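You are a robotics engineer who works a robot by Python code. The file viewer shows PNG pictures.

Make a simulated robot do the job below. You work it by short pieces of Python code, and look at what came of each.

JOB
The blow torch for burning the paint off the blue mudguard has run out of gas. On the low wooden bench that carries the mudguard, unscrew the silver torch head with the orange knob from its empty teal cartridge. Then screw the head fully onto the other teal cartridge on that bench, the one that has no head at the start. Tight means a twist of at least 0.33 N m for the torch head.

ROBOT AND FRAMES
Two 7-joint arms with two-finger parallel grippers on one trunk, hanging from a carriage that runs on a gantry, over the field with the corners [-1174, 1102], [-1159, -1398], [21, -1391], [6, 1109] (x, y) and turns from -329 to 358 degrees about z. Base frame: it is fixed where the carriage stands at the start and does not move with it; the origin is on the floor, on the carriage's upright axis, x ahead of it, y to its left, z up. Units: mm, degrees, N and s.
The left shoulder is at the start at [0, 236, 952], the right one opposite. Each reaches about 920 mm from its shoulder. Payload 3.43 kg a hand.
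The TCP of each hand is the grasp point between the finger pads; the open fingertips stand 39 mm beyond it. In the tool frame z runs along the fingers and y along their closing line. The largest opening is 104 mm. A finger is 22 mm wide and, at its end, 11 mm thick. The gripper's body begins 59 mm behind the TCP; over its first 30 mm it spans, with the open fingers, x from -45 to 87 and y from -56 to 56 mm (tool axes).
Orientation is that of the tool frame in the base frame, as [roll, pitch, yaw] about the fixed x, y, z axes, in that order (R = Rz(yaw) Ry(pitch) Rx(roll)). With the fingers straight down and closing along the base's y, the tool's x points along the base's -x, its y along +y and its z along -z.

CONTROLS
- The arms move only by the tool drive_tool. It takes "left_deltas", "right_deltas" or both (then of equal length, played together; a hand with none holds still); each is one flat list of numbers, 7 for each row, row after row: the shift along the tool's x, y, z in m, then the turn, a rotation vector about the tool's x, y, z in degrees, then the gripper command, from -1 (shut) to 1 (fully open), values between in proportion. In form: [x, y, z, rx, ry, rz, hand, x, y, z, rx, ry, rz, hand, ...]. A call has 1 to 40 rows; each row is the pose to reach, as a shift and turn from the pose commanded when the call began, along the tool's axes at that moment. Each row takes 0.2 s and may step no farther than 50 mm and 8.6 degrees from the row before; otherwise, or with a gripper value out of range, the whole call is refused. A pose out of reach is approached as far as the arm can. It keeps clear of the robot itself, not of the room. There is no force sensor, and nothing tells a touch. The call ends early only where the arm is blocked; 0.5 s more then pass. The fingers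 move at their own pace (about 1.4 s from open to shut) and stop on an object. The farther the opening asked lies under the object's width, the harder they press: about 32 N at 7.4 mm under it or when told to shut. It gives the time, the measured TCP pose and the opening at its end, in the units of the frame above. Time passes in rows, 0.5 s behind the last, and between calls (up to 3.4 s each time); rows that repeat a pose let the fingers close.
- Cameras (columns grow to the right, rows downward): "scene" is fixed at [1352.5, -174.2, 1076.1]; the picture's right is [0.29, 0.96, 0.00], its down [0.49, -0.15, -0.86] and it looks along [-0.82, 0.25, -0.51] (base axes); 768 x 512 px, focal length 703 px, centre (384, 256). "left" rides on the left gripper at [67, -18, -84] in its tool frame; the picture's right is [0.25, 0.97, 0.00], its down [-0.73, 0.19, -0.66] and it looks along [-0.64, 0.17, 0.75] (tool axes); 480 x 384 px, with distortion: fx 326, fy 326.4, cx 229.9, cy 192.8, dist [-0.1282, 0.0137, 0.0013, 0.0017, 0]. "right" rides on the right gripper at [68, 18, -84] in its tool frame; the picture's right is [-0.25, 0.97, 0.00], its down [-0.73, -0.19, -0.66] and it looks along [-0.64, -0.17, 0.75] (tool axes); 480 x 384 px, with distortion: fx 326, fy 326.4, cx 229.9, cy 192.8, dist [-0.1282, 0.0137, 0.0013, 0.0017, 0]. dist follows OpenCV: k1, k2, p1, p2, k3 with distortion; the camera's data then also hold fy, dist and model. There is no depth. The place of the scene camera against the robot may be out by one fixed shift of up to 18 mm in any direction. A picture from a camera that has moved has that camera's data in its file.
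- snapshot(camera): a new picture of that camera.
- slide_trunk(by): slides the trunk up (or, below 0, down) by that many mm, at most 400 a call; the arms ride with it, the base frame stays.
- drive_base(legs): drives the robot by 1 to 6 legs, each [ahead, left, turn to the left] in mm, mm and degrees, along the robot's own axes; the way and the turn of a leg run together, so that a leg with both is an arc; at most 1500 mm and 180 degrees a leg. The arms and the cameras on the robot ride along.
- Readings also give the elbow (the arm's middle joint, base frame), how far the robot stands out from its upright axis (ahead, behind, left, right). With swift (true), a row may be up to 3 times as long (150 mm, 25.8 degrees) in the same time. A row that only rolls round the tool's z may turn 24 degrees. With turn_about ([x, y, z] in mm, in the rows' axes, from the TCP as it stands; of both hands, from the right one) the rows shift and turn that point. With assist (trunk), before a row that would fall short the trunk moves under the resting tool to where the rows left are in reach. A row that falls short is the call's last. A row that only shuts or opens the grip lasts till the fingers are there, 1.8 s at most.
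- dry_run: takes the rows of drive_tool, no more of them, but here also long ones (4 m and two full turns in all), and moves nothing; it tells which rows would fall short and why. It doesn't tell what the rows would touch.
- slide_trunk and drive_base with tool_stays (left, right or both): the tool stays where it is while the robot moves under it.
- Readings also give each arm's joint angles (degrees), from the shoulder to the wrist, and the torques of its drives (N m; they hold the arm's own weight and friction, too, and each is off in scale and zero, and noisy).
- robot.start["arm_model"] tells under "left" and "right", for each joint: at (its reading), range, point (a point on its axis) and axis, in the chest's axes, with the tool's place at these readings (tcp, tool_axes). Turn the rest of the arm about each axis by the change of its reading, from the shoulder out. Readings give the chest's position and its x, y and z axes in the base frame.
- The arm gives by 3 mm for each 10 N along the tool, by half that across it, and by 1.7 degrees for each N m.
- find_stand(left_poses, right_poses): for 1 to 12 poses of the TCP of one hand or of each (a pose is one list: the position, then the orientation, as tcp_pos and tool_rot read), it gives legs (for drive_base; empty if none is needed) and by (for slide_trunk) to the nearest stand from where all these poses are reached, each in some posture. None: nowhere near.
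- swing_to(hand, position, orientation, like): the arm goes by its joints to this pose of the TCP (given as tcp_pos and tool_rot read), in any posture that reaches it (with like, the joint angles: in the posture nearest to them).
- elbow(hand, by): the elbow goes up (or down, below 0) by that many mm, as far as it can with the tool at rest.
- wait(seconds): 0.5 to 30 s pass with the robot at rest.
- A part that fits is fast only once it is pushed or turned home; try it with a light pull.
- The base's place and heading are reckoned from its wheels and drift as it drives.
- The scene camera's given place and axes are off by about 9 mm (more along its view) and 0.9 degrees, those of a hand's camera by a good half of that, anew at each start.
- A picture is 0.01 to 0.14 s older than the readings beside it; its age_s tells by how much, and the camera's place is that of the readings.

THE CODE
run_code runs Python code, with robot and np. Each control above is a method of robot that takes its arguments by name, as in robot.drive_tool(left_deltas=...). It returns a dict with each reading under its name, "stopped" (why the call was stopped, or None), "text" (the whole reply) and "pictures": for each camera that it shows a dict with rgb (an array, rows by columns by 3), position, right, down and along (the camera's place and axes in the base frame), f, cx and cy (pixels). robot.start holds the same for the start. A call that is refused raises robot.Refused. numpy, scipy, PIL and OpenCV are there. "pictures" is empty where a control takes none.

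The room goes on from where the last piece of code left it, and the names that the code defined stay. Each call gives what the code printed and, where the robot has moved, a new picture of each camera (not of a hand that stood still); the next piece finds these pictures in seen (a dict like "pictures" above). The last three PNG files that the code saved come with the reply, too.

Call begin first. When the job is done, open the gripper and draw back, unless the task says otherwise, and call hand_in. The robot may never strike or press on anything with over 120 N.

Request:
begin()

```text
The code runs in /workdir/runs/start0.
clock: 0.0
left_tcp_pos: [442.8, 303.5, 706.9]
left_tool_rot: [179.9, -0.1, -179.9]
left_grip_width: 104.0
left_joint angles: [8.7, -23.9, 91.9, 50.0, 105.8, 163.9, 97.1]
left_joint torques: [0.34, 12.04, 16.32, 10.47, -0.22, 0.33, 0.01]
left_elbow: [94.6, 250.0, 777.7]
right_tcp_pos: [470.2, -80.1, 696.2]
right_tool_rot: [-180.0, 0.0, -179.9]
right_grip_width: 104.3
right_joint angles: [-18.4, -6.8, 75.0, 49.9, 105.8, 163.9, 124.3]
right_joint torques: [0.23, 16.31, 14.85, 10.11, 0.15, 0.05, 0.11]
right_elbow: [136.8, -189.8, 765.2]
trunk travel left (down, up): [-125.0, 515.0]
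robot x, y, heading: [3.0, 2.7, 0.0]
stands out: [533.0, 141.0, 370.0, 326.0]
chest position: [-0.2, 0.6, 950.7]
chest axes: [[1.0, 0.0, 0.0], [0.0, 1.0, 0.0], [0.0, 0.0, 1.0]]
at 0 s; pictures: scene, right, left
```

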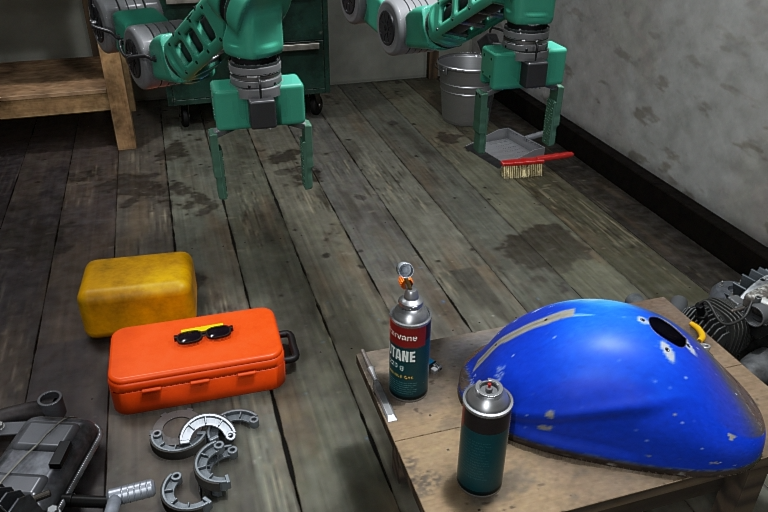

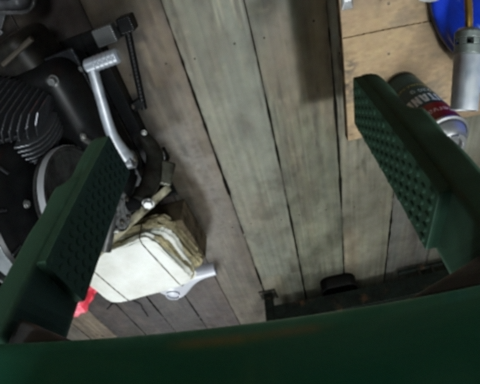

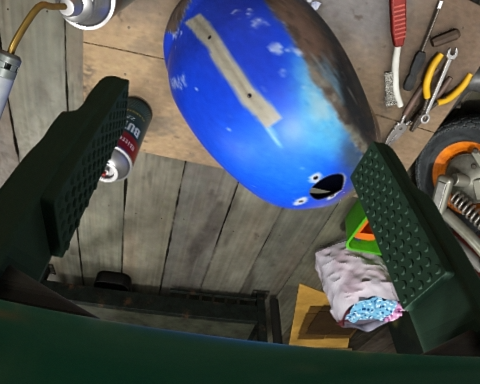

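```python
from PIL import Image
import numpy as np, json
P=robot.start['pictures']
for k,v in P.items():
    print(k,{a:(b if a!='rgb' else b.shape) for a,b in v.items()})
print({k:v for k,v in robot.start.items() if k not in('pictures','text')})
im=Image.fromarray(P['scene']['rgb'])
im.crop((330,230,570,510)).resize((960,1120),Image.LANCZOS).save('a.png')
Image.fromarray(P['left']['rgb']).resize((1200,960),Image.LANCZOS).save('b.png')
Image.fromarray(P['right']['rgb']).resize((1200,960),Image.LANCZOS).save('c.png')
```

```text
scene {'position': array([1352.5, -174.2, 1076.1]), 'right': array([0.2946, 0.9556, 0.    ]), 'down': array([ 0.4912, -0.1514, -0.8578]), 'along': array([-0.8197,  0.2527, -0.514 ]), 'f': 703.4, 'cx': 384.0, 'cy': 256.0, 'age_s': 0.123, 'rgb': (512, 768, 3)}
right {'position': array([401.5, -62.7, 779.5]), 'right': array([2.533e-01, 9.674e-01, 6.000e-04]), 'down': array([ 0.7285, -0.1911,  0.6578]), 'along': array([ 0.6365, -0.1661, -0.7531]), 'f': 326.0, 'cx': 229.9, 'cy': 192.8, 'fy': 326.4, 'dist': array([-0.1282,  0.0137,  0.0013,  0.0017,  0.    ]), 'model': 'radial', 'age_s': 0.05, 'rgb': (384, 480, 3)}
left {'position': array([375.4, 285.7, 789.1]), 'right': array([-2.524e-01,  9.676e-01, -4.000e-04]), 'down': array([0.7297, 0.1906, 0.6567]), 'along': array([ 0.6355,  0.1655, -0.7542]), 'f': 326.0, 'cx': 229.9, 'cy': 192.8, 'fy': 326.4, 'dist': array([-0.1282,  0.0137,  0.0013,  0.0017,  0.    ]), 'model': 'radial', 'age_s': 0.033, 'rgb': (384, 480, 3)}
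{'stopped': None, 'clock': 0.0, 'left_tcp_pos': [442.8, 303.5, 706.9], 'left_tool_rot': [179.9, -0.1, -179.9], 'left_grip_width': 104.0, 'left_joint angles': [8.7, -23.9, 91.9, 50.0, 105.8, 163.9, 97.1], 'left_joint torques': [0.34, 12.04, 16.32, 10.47, -0.22, 0.33, 0.01], 'left_elbow': [94.6, 250.0, 777.7], 'right_tcp_pos': [470.2, -80.1, 696.2], 'right_tool_rot': [-180.0, 0.0, -179.9], 'right_grip_width': 104.3, 'right_joint angles': [-18.4, -6.8, 75.0, 49.9, 105.8, 163.9, 124.3], 'right_joint torques': [0.23, 16.31, 14.85, 10.11, 0.15, 0.05, 0.11], 'right_elbow': [136.8, -189.8, 765.2], 'trunk travel left (down, up)': [-125.0, 515.0], 'robot x, y, heading': [3.0, 2.7, 0.0], 'stands out': [533.0, 141.0, 370.0, 326.0], 'chest position': [-0.2, 0.6, 950.7], 'chest axes': [[1.0, 0.0, 0.0], [0.0, 1.0, 0.0], [0.0, 0.0, 1.0]], 'arm_model': {'left': {'at': [8.72, -23.87, 91.95, 49.97, 105.82, 163.86, 97.1], 'range': [[-107.0, 107.0], [-66.0, 124.0], [-26.0, 95.0], [2.0, 147.0], [-164.0, 164.0], [-164.0, 164.0], [-172.0, 172.0]], 'point': [[0.0, 235.9, 102.8], [0.0, 235.9, 0.0], [-64.7, 226.0, -147.8], [97.4, 250.9, -173.4], [220.0, 269.7, -149.9], [443.4, 303.9, -29.5], [443.4, 303.9, -99.5]], 'axis': [[0.0, 0.0, 1.0], [0.1516, -0.9884, 0.0], [0.1516, -0.9884, 0.0], [0.1516, -0.9884, 0.0], [-0.8724, -0.1338, -0.4702], [-0.8593, 0.1071, 0.5001], [-0.0001, 0.0, 1.0]], 'slides': [False, False, False, False, False, False, False], 'tcp': [443.4, 303.9, -244.0], 'tool_axes': [[-1.0, 0.0001, 0.0], [0.0001, 1.0, 0.0], [0.0001, 0.0, -1.0]]}, 'right': {'at': [-18.42, -6.81, 74.97, 49.9, 105.84, 163.86, 124.27], 'range': [[-107.0, 107.0], [-66.0, 124.0], [-26.0, 95.0], [2.0, 147.0], [-164.0, 164.0], [-164.0, 164.0], [-172.0, 172.0]], 'point': [[0.0, -235.9, 102.8], [0.0, -235.9, 0.0], [-18.2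, -242.0, -160.5], [137.5, -190.1, -185.9], [255.1, -151.0, -162.3], [469.5, -79.5, -41.8], [469.5, -79.5, -111.8]], 'axis': [[0.0, 0.0, -1.0], [0.316, -0.9488, 0.0], [0.316, -0.9488, 0.0], [0.316, -0.9488, 0.0], [0.8372, 0.2788, 0.4705], [0.7159, 0.4876, -0.4998], [0.0003, 0.0004, -1.0]], 'slides': [False, False, False, False, False, False, False], 'tcp': [469.6, -79.5, -256.3], 'tool_axes': [[-1.0, 0.0003, -0.0003], [0.0003, 1.0, 0.0004], [0.0003, 0.0004, -1.0]]}}}
at 0 s; pictures: a.png, b.png, c.png
```

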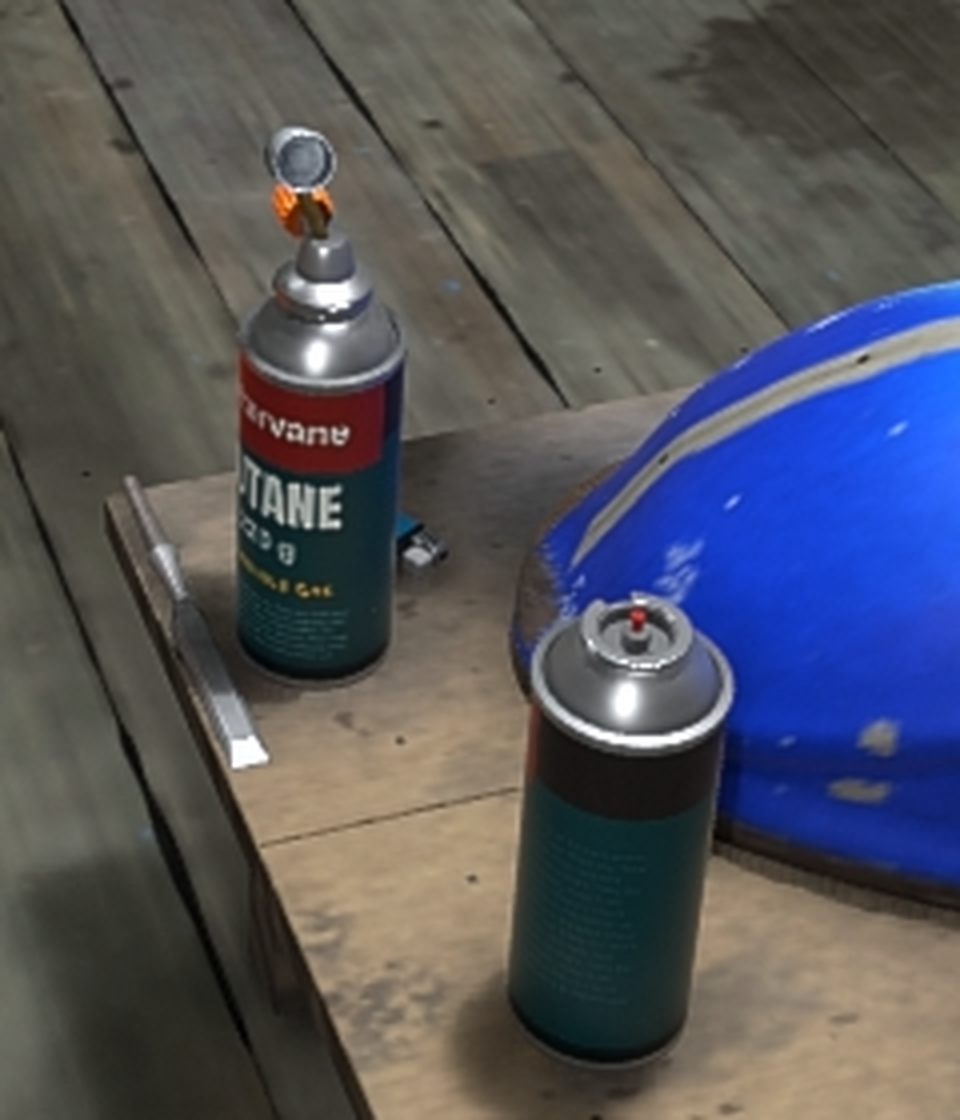

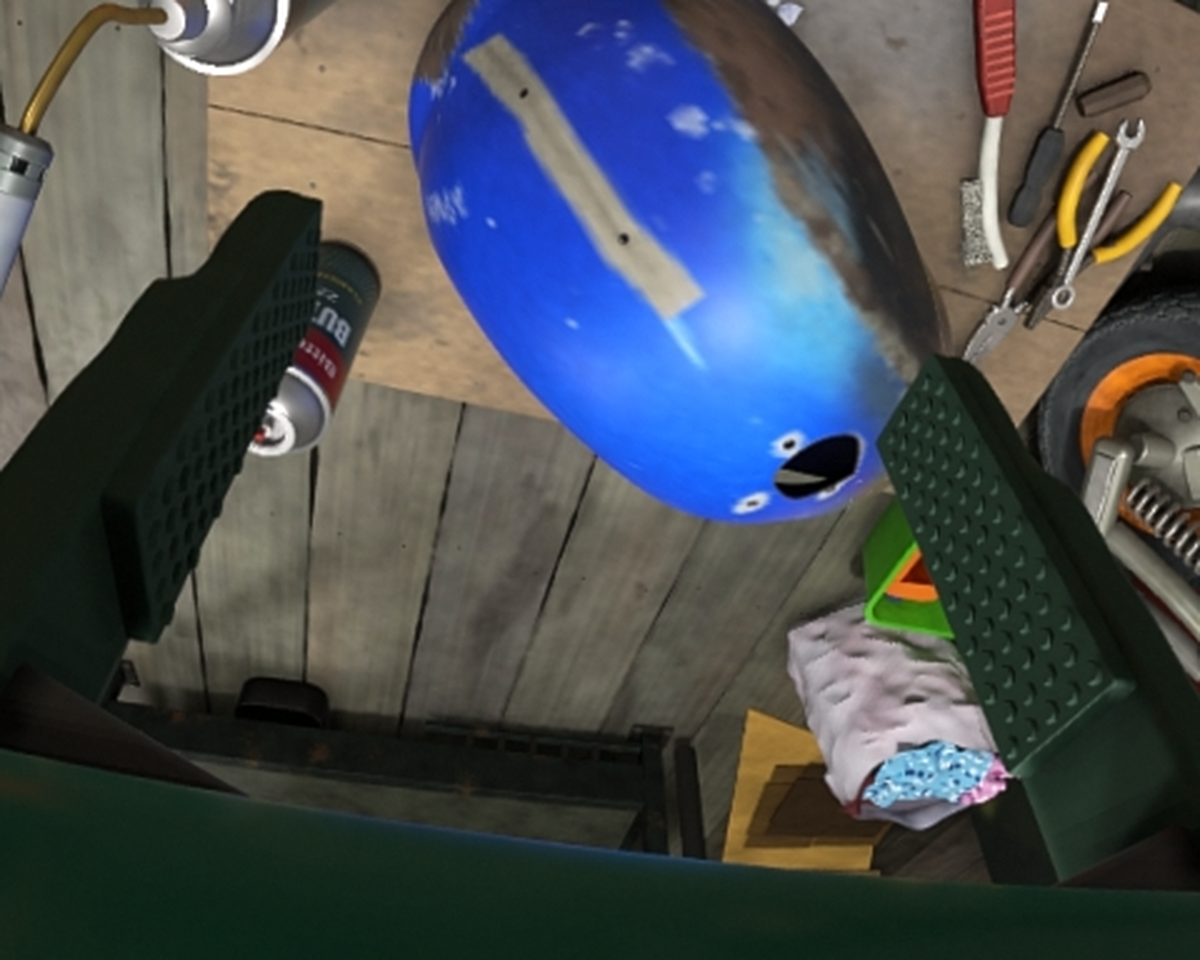

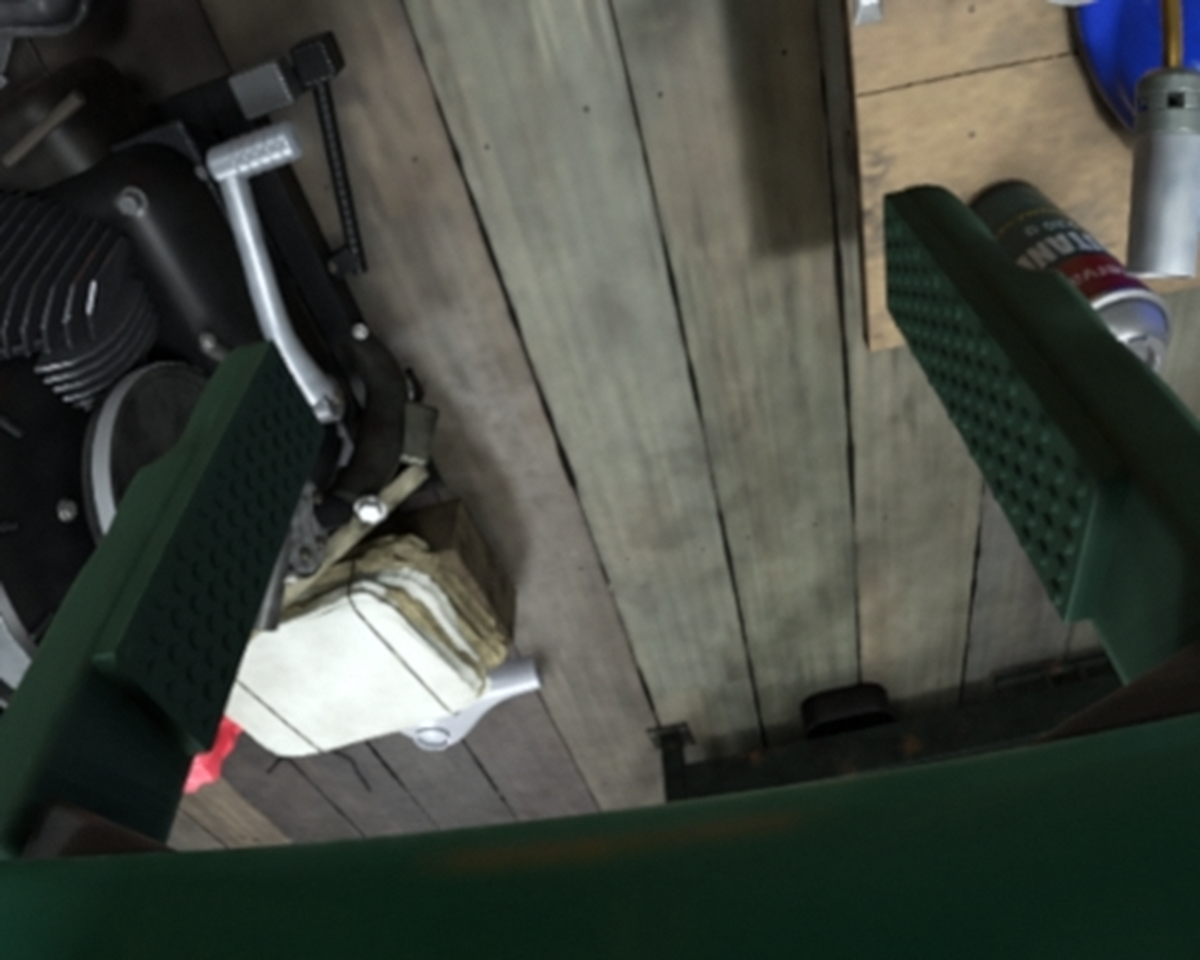

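```python
import cv2
from scipy.spatial.transform import Rotation as Rot
np.set_printoptions(precision=1,suppress=True,linewidth=160)
def Kd(c):
    K=np.array([[c['f'],0,c['cx']],[0,c.get('fy',c['f']),c['cy']],[0,0,1.]])
    d=np.array(c.get('dist',np.zeros(5)),float)
    return K,d
def ray(c,u,v):
    K,d=Kd(c)
    p=cv2.undistortPointsIter(np.array([[[u,v]]],float),K,d,None,None,(3,50,1e-9))[0,0]
    r=p[0]*np.array(c['right'])+p[1]*np.array(c['down'])+np.array(c['along'])
    return np.array(c['position'],float),r/np.linalg.norm(r)
def proj(c,X):
    K,d=Kd(c)
    X=np.atleast_2d(np.array(X,float))-np.array(c['position'])
    Y=np.stack([X@np.array(c['right']),X@np.array(c['down']),X@np.array(c['along'])],1)
    return cv2.projectPoints(Y,np.zeros(3),np.zeros(3),K,d)[0][:,0]
def tri(obs):
    A=np.zeros((3,3));b=np.zeros(3);R=[]
    for c,u,v in obs:
        o,r=ray(c,u,v);M=np.eye(3)-np.outer(r,r);A+=M;b+=M@o;R.append((o,M))
    X=np.linalg.solve(A,b)
    return X,np.array([np.linalg.norm(M@(X-o)) for o,M in R])
def onz(c,u,v,z):
    o,r=ray(c,u,v);return o+r*(z-o[2])/r[2]
S,L,Rr=P['scene'],P['left'],P['right']
def sc(u,v): return (S,330+u/4-.375,230+v/4-.375)
print('B valve',tri([sc(638,612),(L,258/2.5,437/2.5)]))
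print('A head top',tri([sc(322,238),(L,165/2.5,15/2.5)]))
print('nozzle tip',tri([sc(305,160),(Rr,1160/2.5,270/2.5)]))
print('nozzle base',tri([(L,22/2.5,140/2.5),(Rr,1172/2.5,75/2.5)]))
print('bench seam',tri([sc(262,845),(L,208/2.5,106/2.5),(Rr,862/2.5,95/2.5)]))
```

```text
B valve (array([689.5, 181.4, 431.2]), array([0.3, 0.3]))
A head top (array([467. , 143.4, 450.8]), array([0.8, 0.8]))
nozzle tip (array([557.6, 100.2, 547.5]), array([3.6, 3.6]))
nozzle base (array([504.7, 114.2, 510. ]), array([1., 1.]))
bench seam (array([580.7,  82.7, 241.3]), array([1.9, 3.8, 4.5]))
at 0 s; pictures: none, as the robot has not moved
```

```python
from scipy.spatial.transform import Slerp
last=dict(robot.start)
def Rm(rpy): return Rot.from_euler('xyz',rpy,degrees=True).as_matrix()
def rpy(R): return Rot.from_matrix(R).as_euler('xyz',degrees=True)
def rv(v): return Rot.from_rotvec(np.radians(v)).as_matrix()
def Rz(a): return rv([0,0,a])
def meas(h,r=None):
    r=r or last
    return np.array(r[h+'_tcp_pos'],float),Rm(r[h+'_tool_rot'])
cmd={h:meas(h) for h in('left','right')}
grip={'left':1.,'right':1.}
def g_of(w): return float(np.clip(w/52.-1,-1,1))
def upd(r):
    for k,v in r.items():
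        if k not in('pictures','text'): last[k]=v
    return r
def show(hs=('left','right')):
    for h in hs:
        p,R=meas(h);pc,Rc=cmd[h]
        print(h,'p',p,'rpy',np.array(last[h+'_tool_rot']),'w',last[h+'_grip_width'],'| err',p-pc,np.round(np.degrees(Rot.from_matrix(R@Rc.T).as_rotvec()),2).tolist())
        print('   q',np.array(last[h+'_joint angles']),'tau',last[h+'_joint torques'],'elb',last[h+'_elbow'])
    print('   clock',last['clock'],'stopped',last['stopped'],'chest',last['chest position'])
def interp(a,b,smm=30,sdeg=6,nmin=1):
    (p0,R0),(p1,R1)=a,b
    w=Rot.from_matrix(R0.T@R1).as_rotvec()
    n=int(max(nmin,np.ceil(np.linalg.norm(p1-p0)/smm),np.ceil(np.degrees(np.linalg.norm(w))/sdeg)))
    return [(p0+(p1-p0)*t,R0@Rot.from_rotvec(w*t).as_matrix()) for t in np.arange(1,n+1)/n]
def rows(h,path,g=None,base=None):
    p0,R0=base or cmd[h];out=[]
    for i,q in enumerate(path):
        gg=q[2] if len(q)>2 else (grip[h] if g is None else g)
        out+=list(R0.T@(q[0]-p0)/1000)+list(np.degrees(Rot.from_matrix(R0.T@q[1]).as_rotvec()))+[gg]
    return [float(x) for x in out]
def play(paths,verbose=True,**kw):
    n=max(len(p) for p in paths.values())
    paths={h:list(p)+[p[-1]]*(n-len(p)) for h,p in paths.items()}
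    i=0
    while i<n:
        j=min(n,i+40)
        # keep each call's total turn below 175 deg
        for k in range(i,j):
            if any(np.degrees(Rot.from_matrix(cmd[h][1].T@p[k][1]).magnitude())>170 for h,p in paths.items()): j=k;break
        a={h+'_deltas':rows(h,p[i:j]) for h,p in paths.items()}
        r=upd(robot.drive_tool(**a,**kw))
        for h,p in paths.items():
            cmd[h]=(p[j-1][0].copy(),p[j-1][1].copy())
            if len(p[j-1])>2: grip[h]=p[j-1][2]
        if r['stopped']:
            print('STOPPED',r['stopped']);print(r['text'])
            for h in paths: cmd[h]=meas(h)
            return r
        i=j
    return r
def go(h,p=None,R=None,smm=30,sdeg=6,hold=0,**kw):
    p=cmd[h][0] if p is None else np.array(p,float);R=cmd[h][1] if R is None else R
    path=interp(cmd[h],(p,R),smm,sdeg);path+=[path[-1]]*hold
    return play({h:path},**kw)
def setgrip(h,g,n=1):
    return play({h:[(cmd[h][0],cmd[h][1],g)]*n})
def sync(h): cmd[h]=meas(h)
def dry(h,path):
    r=robot.dry_run(**{h+'_deltas':rows(h,path)});return r['text']
DOWN=Rm([180,0,180])
def snap(cam):
    return robot.snapshot(camera=cam)['pictures'][cam]
def save(c,name,box=None,k=2.5):
    im=Image.fromarray(c['rgb'] if isinstance(c,dict) else c)
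    if box: im=im.crop(box)
    im.resize((int(im.width*k),int(im.height*k)),Image.BICUBIC).save(name)
pl=interp(cmd['left'],(np.array([380,290,620.]),Rz(-55)@DOWN))
pr=interp(cmd['right'],(np.array([400,-10,600.]),Rz(65)@DOWN))
print(dry('left',pl));print(dry('right',pr))
```

```text
every row is in reach
every row is in reach
at 0 s; pictures: scene
```

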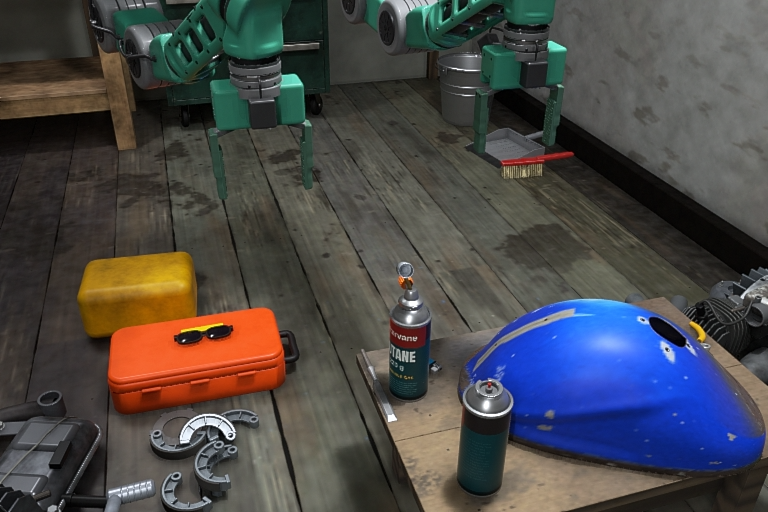

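```python
pl=interp(cmd['left'],(np.array([450,270,610.]),Rz(-90)@DOWN))
pr=interp(cmd['right'],(np.array([420,20,590.]),Rz(65)@DOWN))
r=play({'left':pl,'right':pr});show()
L1=snap('left');R1=snap('right')
save(L1,'a.png');save(R1,'b.png')
```

```text
left p [449.1 269.8 611. ] rpy [-179.9    0.2   89.8] w 104.0 | err [-0.9 -0.2  1. ] [-0.2, 0.1, -0.2]
   q [  4.4 -26.9  82.   52.1 128.5 136.8  33.8] tau [0.21, 11.39, 16.14, 11.15, -0.28, 0.28, 0.07] elb [78.8, 240.4, 751.9]
right p [419.1  21.6 590.5] rpy [-180.     0.  -115.3] w 104.3 | err [-0.9  1.6  0.5] [-0.0, -0.0, -0.3]
   q [-31.5 -12.4  68.   50.5 129.7 134.7  96.6] tau [0.36, 15.54, 14.87, 10.55, 0.15, 0.02, 0.09] elb [103.7, -173.9, 735.9]
   clock 3.7 stopped None chest [0.1, 0.2, 954.6]
at 4 s; pictures: scene, right, left, a.png, b.png
```

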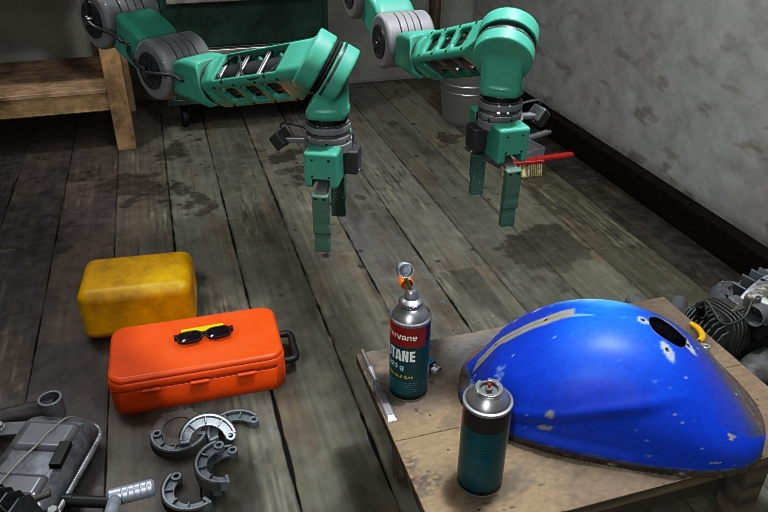

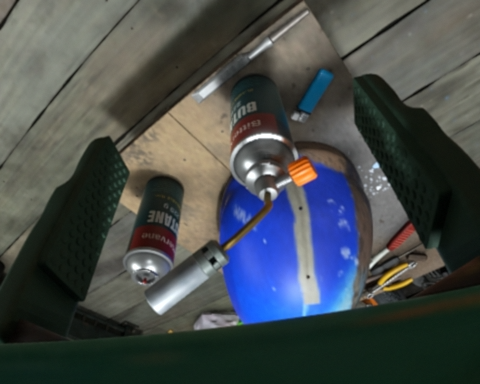

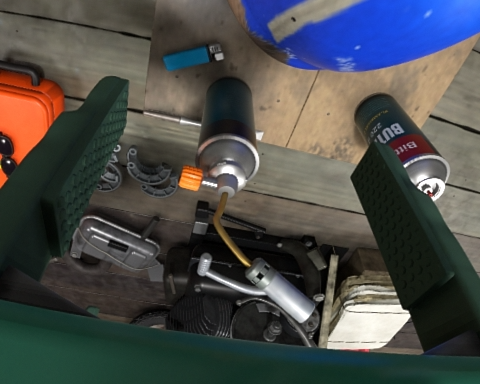

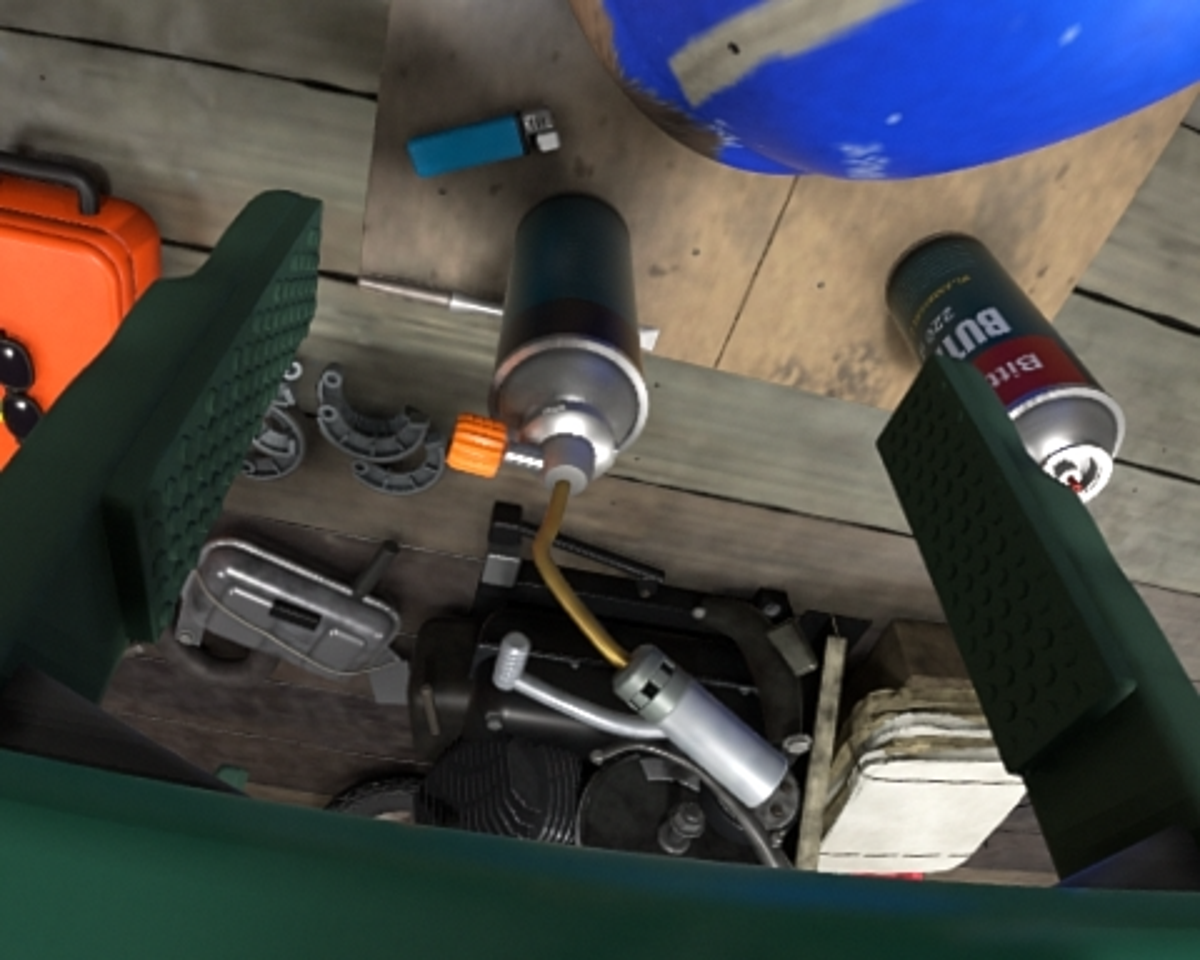

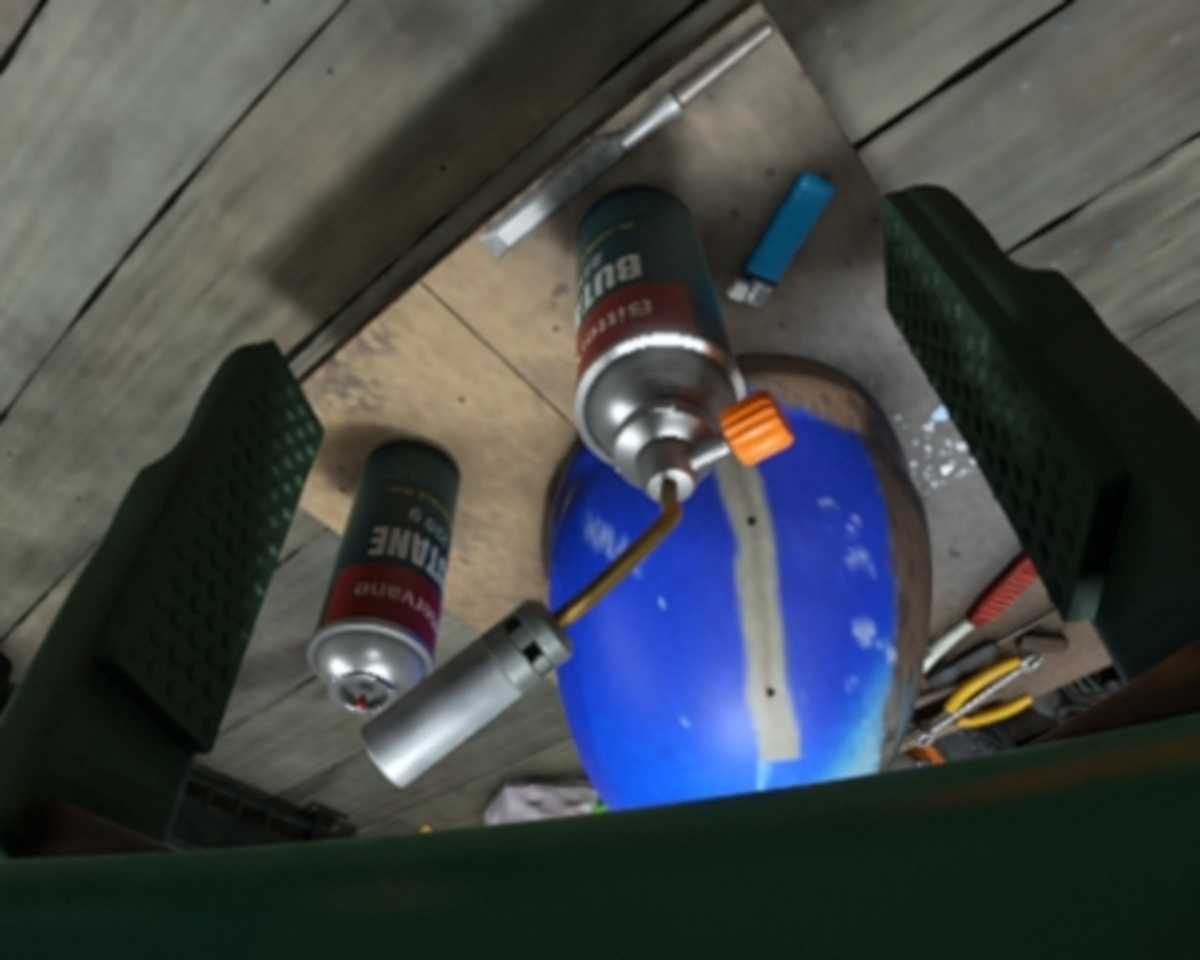

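```python
def z(c,u,v,k=2.5,o=(0,0)): return (c,o[0]+(u+.5)/k-.5,o[1]+(v+.5)/k-.5)
for n,a,b in [('neck top',(565,480),(670,486)),('bend',(541,550),(673,515)),('nozzle base',(627,665),(558,622)),('nozzle tip',(775,785),(380,762)),('knob',(476,446),(757,428)),('B stem',(1078,488),(362,705)),('seam',(717,368),(422,282)),('bench corner',(359,280),(760,3)),('chisel tip',(652,340),(492,246)),('lighter',(470,146),(790,228))]:
    print(n,*tri([z(L1,*a),z(R1,*b)]))
for c in (L1,R1): print(c['position'],c['along'])
```

```text
neck top [476.8 136.6 453. ] [4.6 4.6]
bend [470.6 125.4 481.8] [4.7 4.7]
nozzle base [506.8 111.7 516.5] [4.6 4.6]
nozzle tip [565.3  99.  549.3] [4.1 4.1]
knob [440.3 138.7 446.4] [4.7 4.7]
B stem [700.9 174.9 434.2] [5.5 5.5]
seam [592.   77.2 239.8] [6. 6.]
bench corner [355.2  77.4 231.8] [4.9 4.9]
chisel tip [543.8  87.  241.2] [5.6 5.6]
lighter [407.6 182.4 246. ] [6.5 6.5]
[432.7 338.6 694.2] [ 0.2 -0.6 -0.8]
[373.7 -33.1 673.3] [ 0.4  0.5 -0.8]
at 4 s; pictures: none, as the robot has not moved
```

```python
from scipy.optimize import least_squares
AM=robot.start['arm_model']
def fk(h,q,allpts=False):
    m=AM[h];R=np.eye(3);t=np.zeros(3);pts=[];axs=[]
    for i in range(7):
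        a=np.array(m['axis'][i]);a=a/np.linalg.norm(a);p=np.array(m['point'][i])
        pts.append(R@p+t);axs.append(R@a)
        Ri=cv2.Rodrigues(a*np.radians(q[i]-m['at'][i]))[0]
        t=R@(p-Ri@p)+t;R=R@Ri
    P_=R@np.array(m['tcp'])+t;RR=R@np.array(m['tool_axes']).T
    return (P_,RR,np.array(pts),np.array(axs)) if allpts else (P_,RR)
def chest(r=None):
    r=r or last
    return np.array(r['chest position'],float),np.array(r['chest axes'],float).T
def ik(h,p,R,q0=None,ch=None,marg=2):
    cp,cR=ch or chest()
    pl_=cR.T@(np.array(p,float)-cp);Rl=cR.T@R
    rg=np.array(AM[h]['range']);lo,hi=rg[:,0]+marg,rg[:,1]-marg
    q0=np.clip(np.array(last[h+'_joint angles'] if q0 is None else q0,float),lo+1e-3,hi-1e-3)
    def f(q):
        a,b=fk(h,q)
        return np.r_[a-pl_,300*cv2.Rodrigues(b@Rl.T)[0].ravel(),0.003*(q-q0)]
    s=least_squares(f,q0,bounds=(lo,hi),max_nfev=60)
    return s.x,np.linalg.norm(s.fun[:6])
for h in cmd:
    a,b=fk(h,last[h+'_joint angles']);cp,cR=chest()
    print(h,cR@a+cp,rpy(cR@b),last[h+'_tcp_pos'],last[h+'_tool_rot'])
def toolR(az,pitch,roll=0):
    # fingers point to azimuth az, pitch below horizontal; camera on the upper/rear side for roll=180, lower/rear for roll=0
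    return Rz(az)@rv([0,-(90-pitch),0])@DOWN@Rz(roll)
print(toolR(0,90).round(2),toolR(0,0).round(2))
for h,c in(('left',L1),('right',R1)):
    p,R=meas(h);print(h,R.T@(c['position']-p),np.round(R.T@c['right'],4).tolist(),np.round(R.T@c['down'],4).tolist(),np.round(R.T@c['along'],4).tolist())
```

```text
left [450.4 270.2 609.6] [-180.     0.1   89.8] [449.1, 269.8, 611.0] [-179.9, 0.2, 89.8]
right [420.   21.1 590.2] [-179.9   -0.1 -115.3] [419.1, 21.6, 590.5] [-180.0, 0.0, -115.3]
[[-1.  0.  0.]
 [ 0.  1.  0.]
 [ 0.  0. -1.]] [[-0. -0.  1.]
 [ 0.  1.  0.]
 [-1.  0. -0.]]
left [ 68.5 -16.8 -83.4] [0.2532, 0.9675, -0.0041] [-0.7305, 0.1885, -0.6564] [-0.6342, 0.169, 0.7545]
right [ 68.9  17.7 -82.8] [-0.2525, 0.9676, 0.0027] [-0.731, -0.1889, -0.6556] [-0.6338, -0.1675, 0.755]
at 4 s; pictures: none, as the robot has not moved
```

```python
views={'left':[],'right':[]}
def snap(cam,keep=False):
    r=upd(robot.snapshot(camera=cam));c=dict(r['pictures'][cam])
    if cam!='scene':
        c['hand']=cam
        c['tcp']=meas(cam)
        if keep: views[cam].append(c)
    return c
r=robot.snapshot(camera='left');print(r.keys())
snap('left',True);snap('right',True)
go('right',[400,-200,640],DOWN)
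Vl=[([380,240,570],toolR(-45,90)),([350,140,570],toolR(0,90)),([380,40,570],toolR(45,90)),([420,20,520],toolR(65,65))]
for p,R in Vl:
    print(dry('left',interp(cmd['left'],(np.array(p,float),R))))
    r=go('left',p,R,hold=1)
    if r['stopped']:break
    snap('left',True);show(['left'])
def sheet(cs,name,k=1.5,cols=2):
    ims=[cv2.resize(c['rgb'] if isinstance(c,dict) else c,None,fx=k,fy=k,interpolation=cv2.INTER_CUBIC) for c in cs]
    while len(ims)%cols: ims.append(np.zeros_like(ims[0]))
    Image.fromarray(np.vstack([np.hstack(ims[i:i+cols]) for i in range(0,len(ims),cols)])).save(name)
sheet(views['left'][1:],'a.png')
```

```text
dict_keys(['stopped', 'text', 'taken', 'pictures'])
every row is in reach
left p [381.2 241.3 569.9] rpy [179.7   0.1 134.7] w 104.0 | err [ 1.2  1.3 -0.1] [0.14, -0.28, -0.3]
   q [  0.7 -40.4  70.2  76.6 129.7 134.7  83.8] tau [1.06, 7.75, 14.27, 10.7, -0.35, 0.43, -0.06] elb [8.4, 235.7, 712.9]
   clock 8.6 stopped None chest [0.7, 0.6, 959.1]
every row is in reach
left p [351.5 140.1 571. ] rpy [-179.8    0.2  179.8] w 104.0 | err [1.5 0.1 1. ] [-0.2, -0.2, -0.2]
   q [-15.2 -38.3  60.3  87.  126.5 139.6 141.4] tau [0.11, 7.14, 13.76, 10.82, -0.33, 0.39, -0.02] elb [-5.4, 237.7, 699.5]
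   clock 10.9 stopped None chest [-0.1, -0.0, 961.1]
left hand would fall short: row 8 (row 8: joint 6, 7 at its end (1 is at the shoulder); short by 11.0 mm and 4.0 degrees; another posture of the arm reaches the last pose; with assist the robot looks for a place from which the rows are in reach)
left p [377.   51.5 569.8] rpy [-179.8    0.3 -139.2] w 104.0 | err [-3.  11.5 -0.2] [0.06, -0.36, -4.2]
   q [-26.2  -1.1  14.  105.1 106.8 162.7 173.7] tau [0.9, 11.48, 12.51, 10.44, -0.14, 0.32, -0.04] elb [64.7, 201.9, 639.8]
   clock 13.0 stopped None chest [-0.2, 0.7, 952.0]
left hand would fall short: row 1, 2, 3, 4, 5, 6 (row 1: joint 6, 7 at its end (1 is at the shoulder); short by 10.0 mm and 5.0 degrees; another posture of the arm reaches the last pose; with assist the robot looks for a place from which the rows are in reach)
left p [378.6  51.8 570.1] rpy [ 179.9    0.7 -139.4] w 104.0 | err [-41.4  31.8  50.1] [-19.44, 14.88, -24.01]
   q [-26.3  -0.5  13.2 105.3 106.3 162.6 173.6] tau [0.17, 11.36, 12.14, 10.53, -0.33, 0.41, -0.05] elb [63.7, 205.4, 640.2]
   clock 13.4 stopped None chest [0.0, 0.6, 952.0]
at 13 s; pictures: scene, right, left, a.png
```

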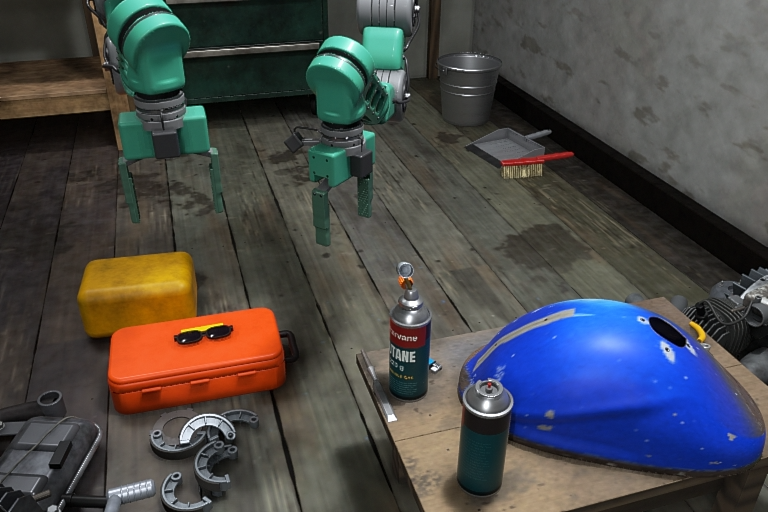

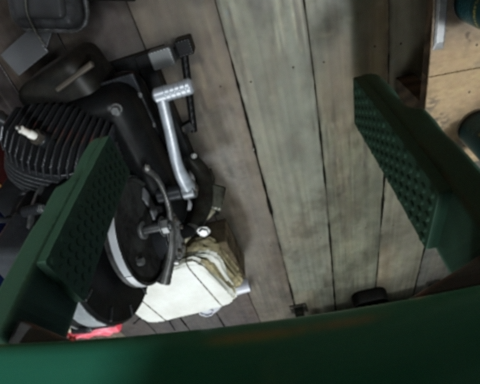

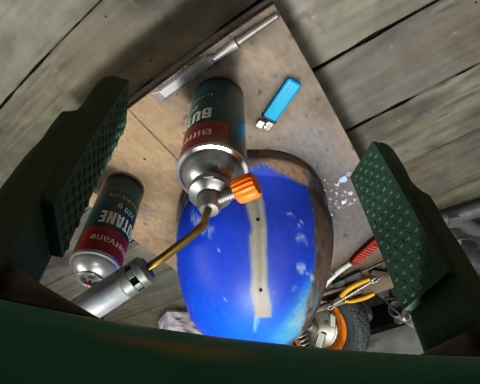

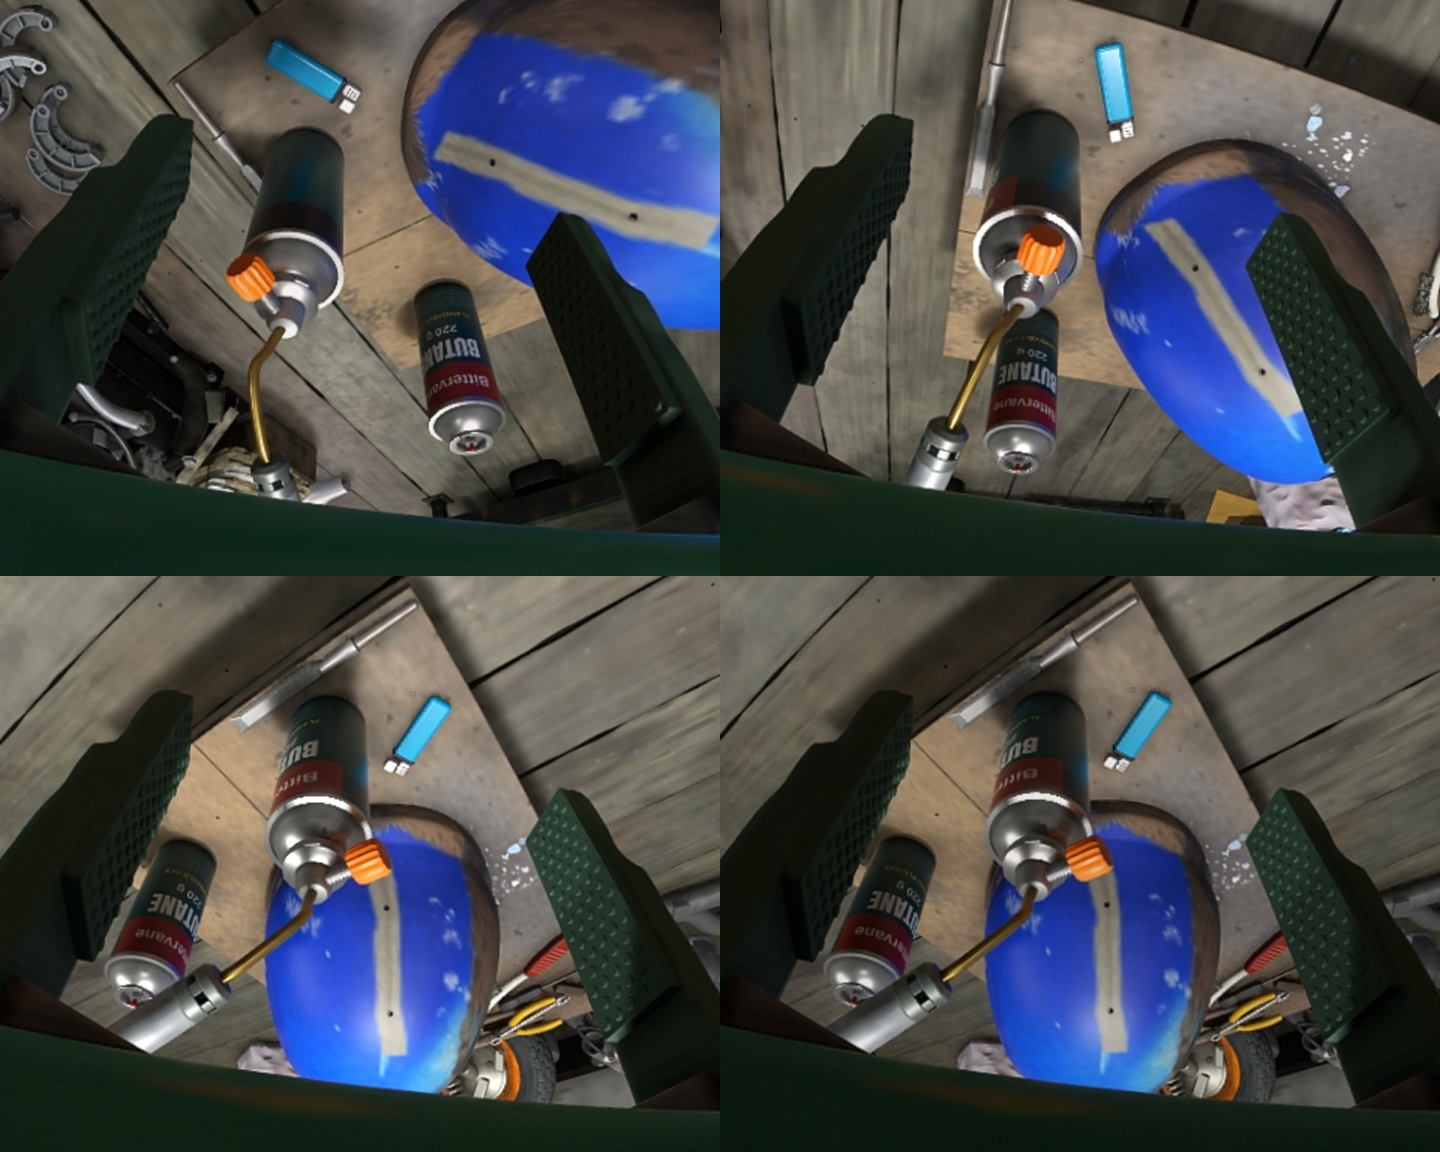

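```python
print(r['text']);print([k for k in r.keys()])
class Short(Exception): pass
def play(paths,tol=8,check=True,**kw):
    n=max(len(p) for p in paths.values())
    paths={h:list(p)+[p[-1]]*(n-len(p)) for h,p in paths.items()}
    i=0
    while i<n:
        j=min(n,i+40)
        for k in range(i,j):
            if any(np.degrees(Rot.from_matrix(cmd[h][1].T@p[k][1]).magnitude())>170 for h,p in paths.items()): j=k;break
        a={h+'_deltas':rows(h,p[i:j]) for h,p in paths.items()}
        if check:
            t=robot.dry_run(**a)['text']
            if 'short' in t: raise Short('dry run: '+t)
        r=upd(robot.drive_tool(**a,**kw))
        for h,p in paths.items():
            cmd[h]=(p[j-1][0].copy(),p[j-1][1].copy())
            if len(p[j-1])>2: grip[h]=p[j-1][2]
        bad=[h for h in paths if np.linalg.norm(meas(h)[0]-cmd[h][0])>tol]
        if r['stopped'] or 'short' in r['text'] or bad:
            print(r['text']);show(list(paths))
            for h in paths: cmd[h]=meas(h)
            raise Short('stopped/short')
        i=j
    return r
sync('left')
go('left',[380,110,600],toolR(10,90),tol=40);show(['left'])
```

```text
clock: 13.4
left_tcp_pos: [378.6, 51.8, 570.1]
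left_tool_rot: [179.9, 0.7, -139.4]
left_grip_width: 104.0
left_joint angles: [-26.3, -0.5, 13.2, 105.3, 106.3, 162.6, 173.6]
left_joint torques: [0.17, 11.36, 12.14, 10.53, -0.33, 0.41, -0.05]
left_elbow: [63.7, 205.4, 640.2]
left hand out of reach, approached as far as the arm can: row 1 (row 1: joint 6, 7 at its end (1 is at the shoulder); short by 10.0 mm and 5.0 degrees)
right_tcp_pos: [399.4, -197.4, 640.6]
right_tool_rot: [179.8, 0.3, 179.9]
right_grip_width: 104.3
right_joint angles: [-5.1, -35.8, 78.8, 72.3, 114.9, 154.0, 120.1]
right_joint torques: [0.19, 9.9, 13.84, 10.22, 0.17, 0.03, 0.1]
right_elbow: [44.2, -234.0, 729.7]
left joints allow a turn about the tool's z of: [360.0, 0.0]
trunk travel left (down, up): [-126.0, 514.0]
robot x, y, heading: [3.0, 2.7, 0.0]
stands out: [460.0, 172.0, 331.0, 313.0]
chest position: [0.0, 0.6, 952.0]
chest axes: [[1.0, 0.0, 0.0001], [0.0, 1.0, 0.0], [-0.0001, 0.0, 1.0]]
['stopped', 'text', 'clock', 'left_tcp_pos', 'left_tool_rot', 'left_grip_width', 'left_joint angles', 'left_joint torques', 'left_elbow', 'left hand out of reach, approached as far as the arm can', 'right_tcp_pos', 'right_tool_rot', 'right_grip_width', 'right_joint angles', 'right_joint torques', 'right_elbow', "left joints allow a turn about the tool's z of", 'trunk travel left (down, up)', 'robot x, y, heading', 'stands out', 'chest position', 'chest axes', 'pictures']
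left p [380.5 109.9 600.3] rpy [-179.6   -0.2 -170. ] w 104.0 | err [ 0.5 -0.1  0.3] [-0.43, 0.13, 0.0]
   q [-18.2 -17.7  41.2  94.3 107.6 162.4 135.7] tau [-0.19, 9.33, 13.42, 10.69, -0.32, 0.4, -0.05] elb [46.9, 220.5, 670.5]
   clock 15.1 stopped None chest [-0.3, -0.5, 958.9]
at 15 s; pictures: scene, left
```

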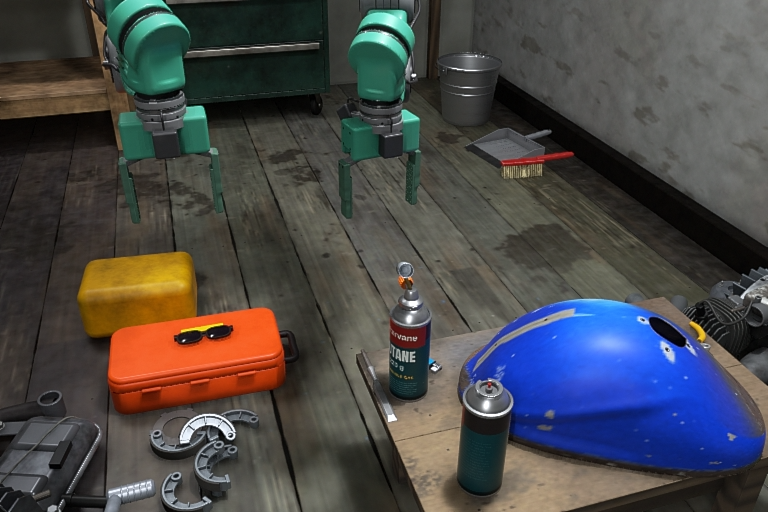

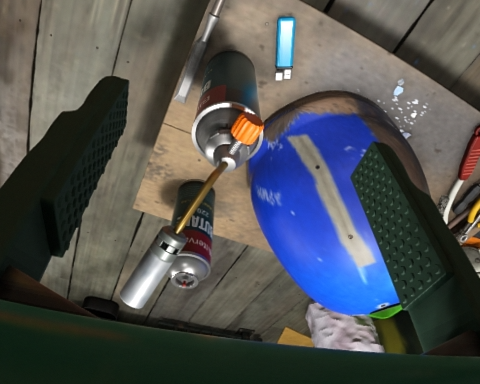

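```python
snap('left',True)
n0=len(views['left'])
Vl=[([470,200,660],toolR(-60,110)),([600,150,650],toolR(-170,90)),([570,250,620],toolR(-130,90)),([530,270,560],toolR(-105,70)),([510,235,500],toolR(-100,55)),([480,280,640],toolR(-90,90))]
for p,R in Vl:
    try: r=go('left',p,R,hold=1)
    except Short as e: print(p,e);continue
    snap('left',True);show(['left'])
sheet(views['left'][n0:],'a.png')
```

```text
left p [472.2 199.3 658.1] rpy [-179.8  -19.9  120. ] w 104.0 | err [ 2.2 -0.7 -1.9] [-0.18, 0.11, 0.07]
   q [-11.   -7.7  81.8  29.5  95.2 157.6  57. ] tau [0.35, 14.72, 16.24, 11.11, -0.5, 0.12, -0.01] elb [139.2, 207.6, 809.2]
   clock 18.4 stopped None chest [1.5, 0.5, 978.1]
left p [600.7 150.2 649.1] rpy [179.8   0.   10.2] w 104.0 | err [ 0.7  0.2 -0.9] [-0.2, -0.04, 0.2]
   q [ -8.1  23.   58.1  18.1 137.5 123.1 -24.4] tau [0.32, 20.69, 17.42, 11.23, -0.29, 0.34, 0.05] elb [225.8, 201.5, 841.0]
   clock 22.8 stopped None chest [1.2, 0.4, 978.1]
left p [569.6 248.8 620.3] rpy [179.7   0.2  50.3] w 104.0 | err [-0.4 -1.2  0.3] [-0.35, -0.1, 0.3]
   q [  1.5   9.7  61.   30.1 136.2 125.5   4.8] tau [0.18, 19.23, 17.04, 11.18, -0.36, 0.33, -0.01] elb [191.0, 241.0, 801.4]
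   clock 24.7 stopped None chest [1.6, 0.3, 978.1]
left p [530.7 269.  561.2] rpy [-179.8   20.2   75.1] w 104.0 | err [ 0.7 -1.   1.2] [-0.14, 0.23, 0.03]
   q [ 10.8   7.9  53.5  32.5 152.5 128.5  21. ] tau [0.53, 18.18, 16.69, 10.77, 0.05, 0.72, -0.02] elb [179.6, 273.6, 775.1]
   clock 26.5 stopped None chest [1.7, 0.5, 978.1]
[510, 235, 500] dry run: left hand would fall short: row 3 (row 3: joint 5 at its end (1 is at the shoulder); short by 6.0 mm and 1.0 degrees; another posture of the arm reaches the last pose; with assist the robot looks for a place from which the rows are in reach)
left p [479.7 278.7 639.3] rpy [-180.     0.1   90.2] w 104.0 | err [-0.3 -1.3 -0.7] [-0.1, -0.0, 0.2]
   q [  5.1 -15.9  74.8  49.7 126.5 139.3  31.7] tau [0.61, 14.01, 16.63, 11.27, -0.35, 0.4, -0.05] elb [113.3, 247.1, 768.6]
   clock 28.0 stopped None chest [1.5, 0.5, 978.1]
at 28 s; pictures: scene, left, a.png
```

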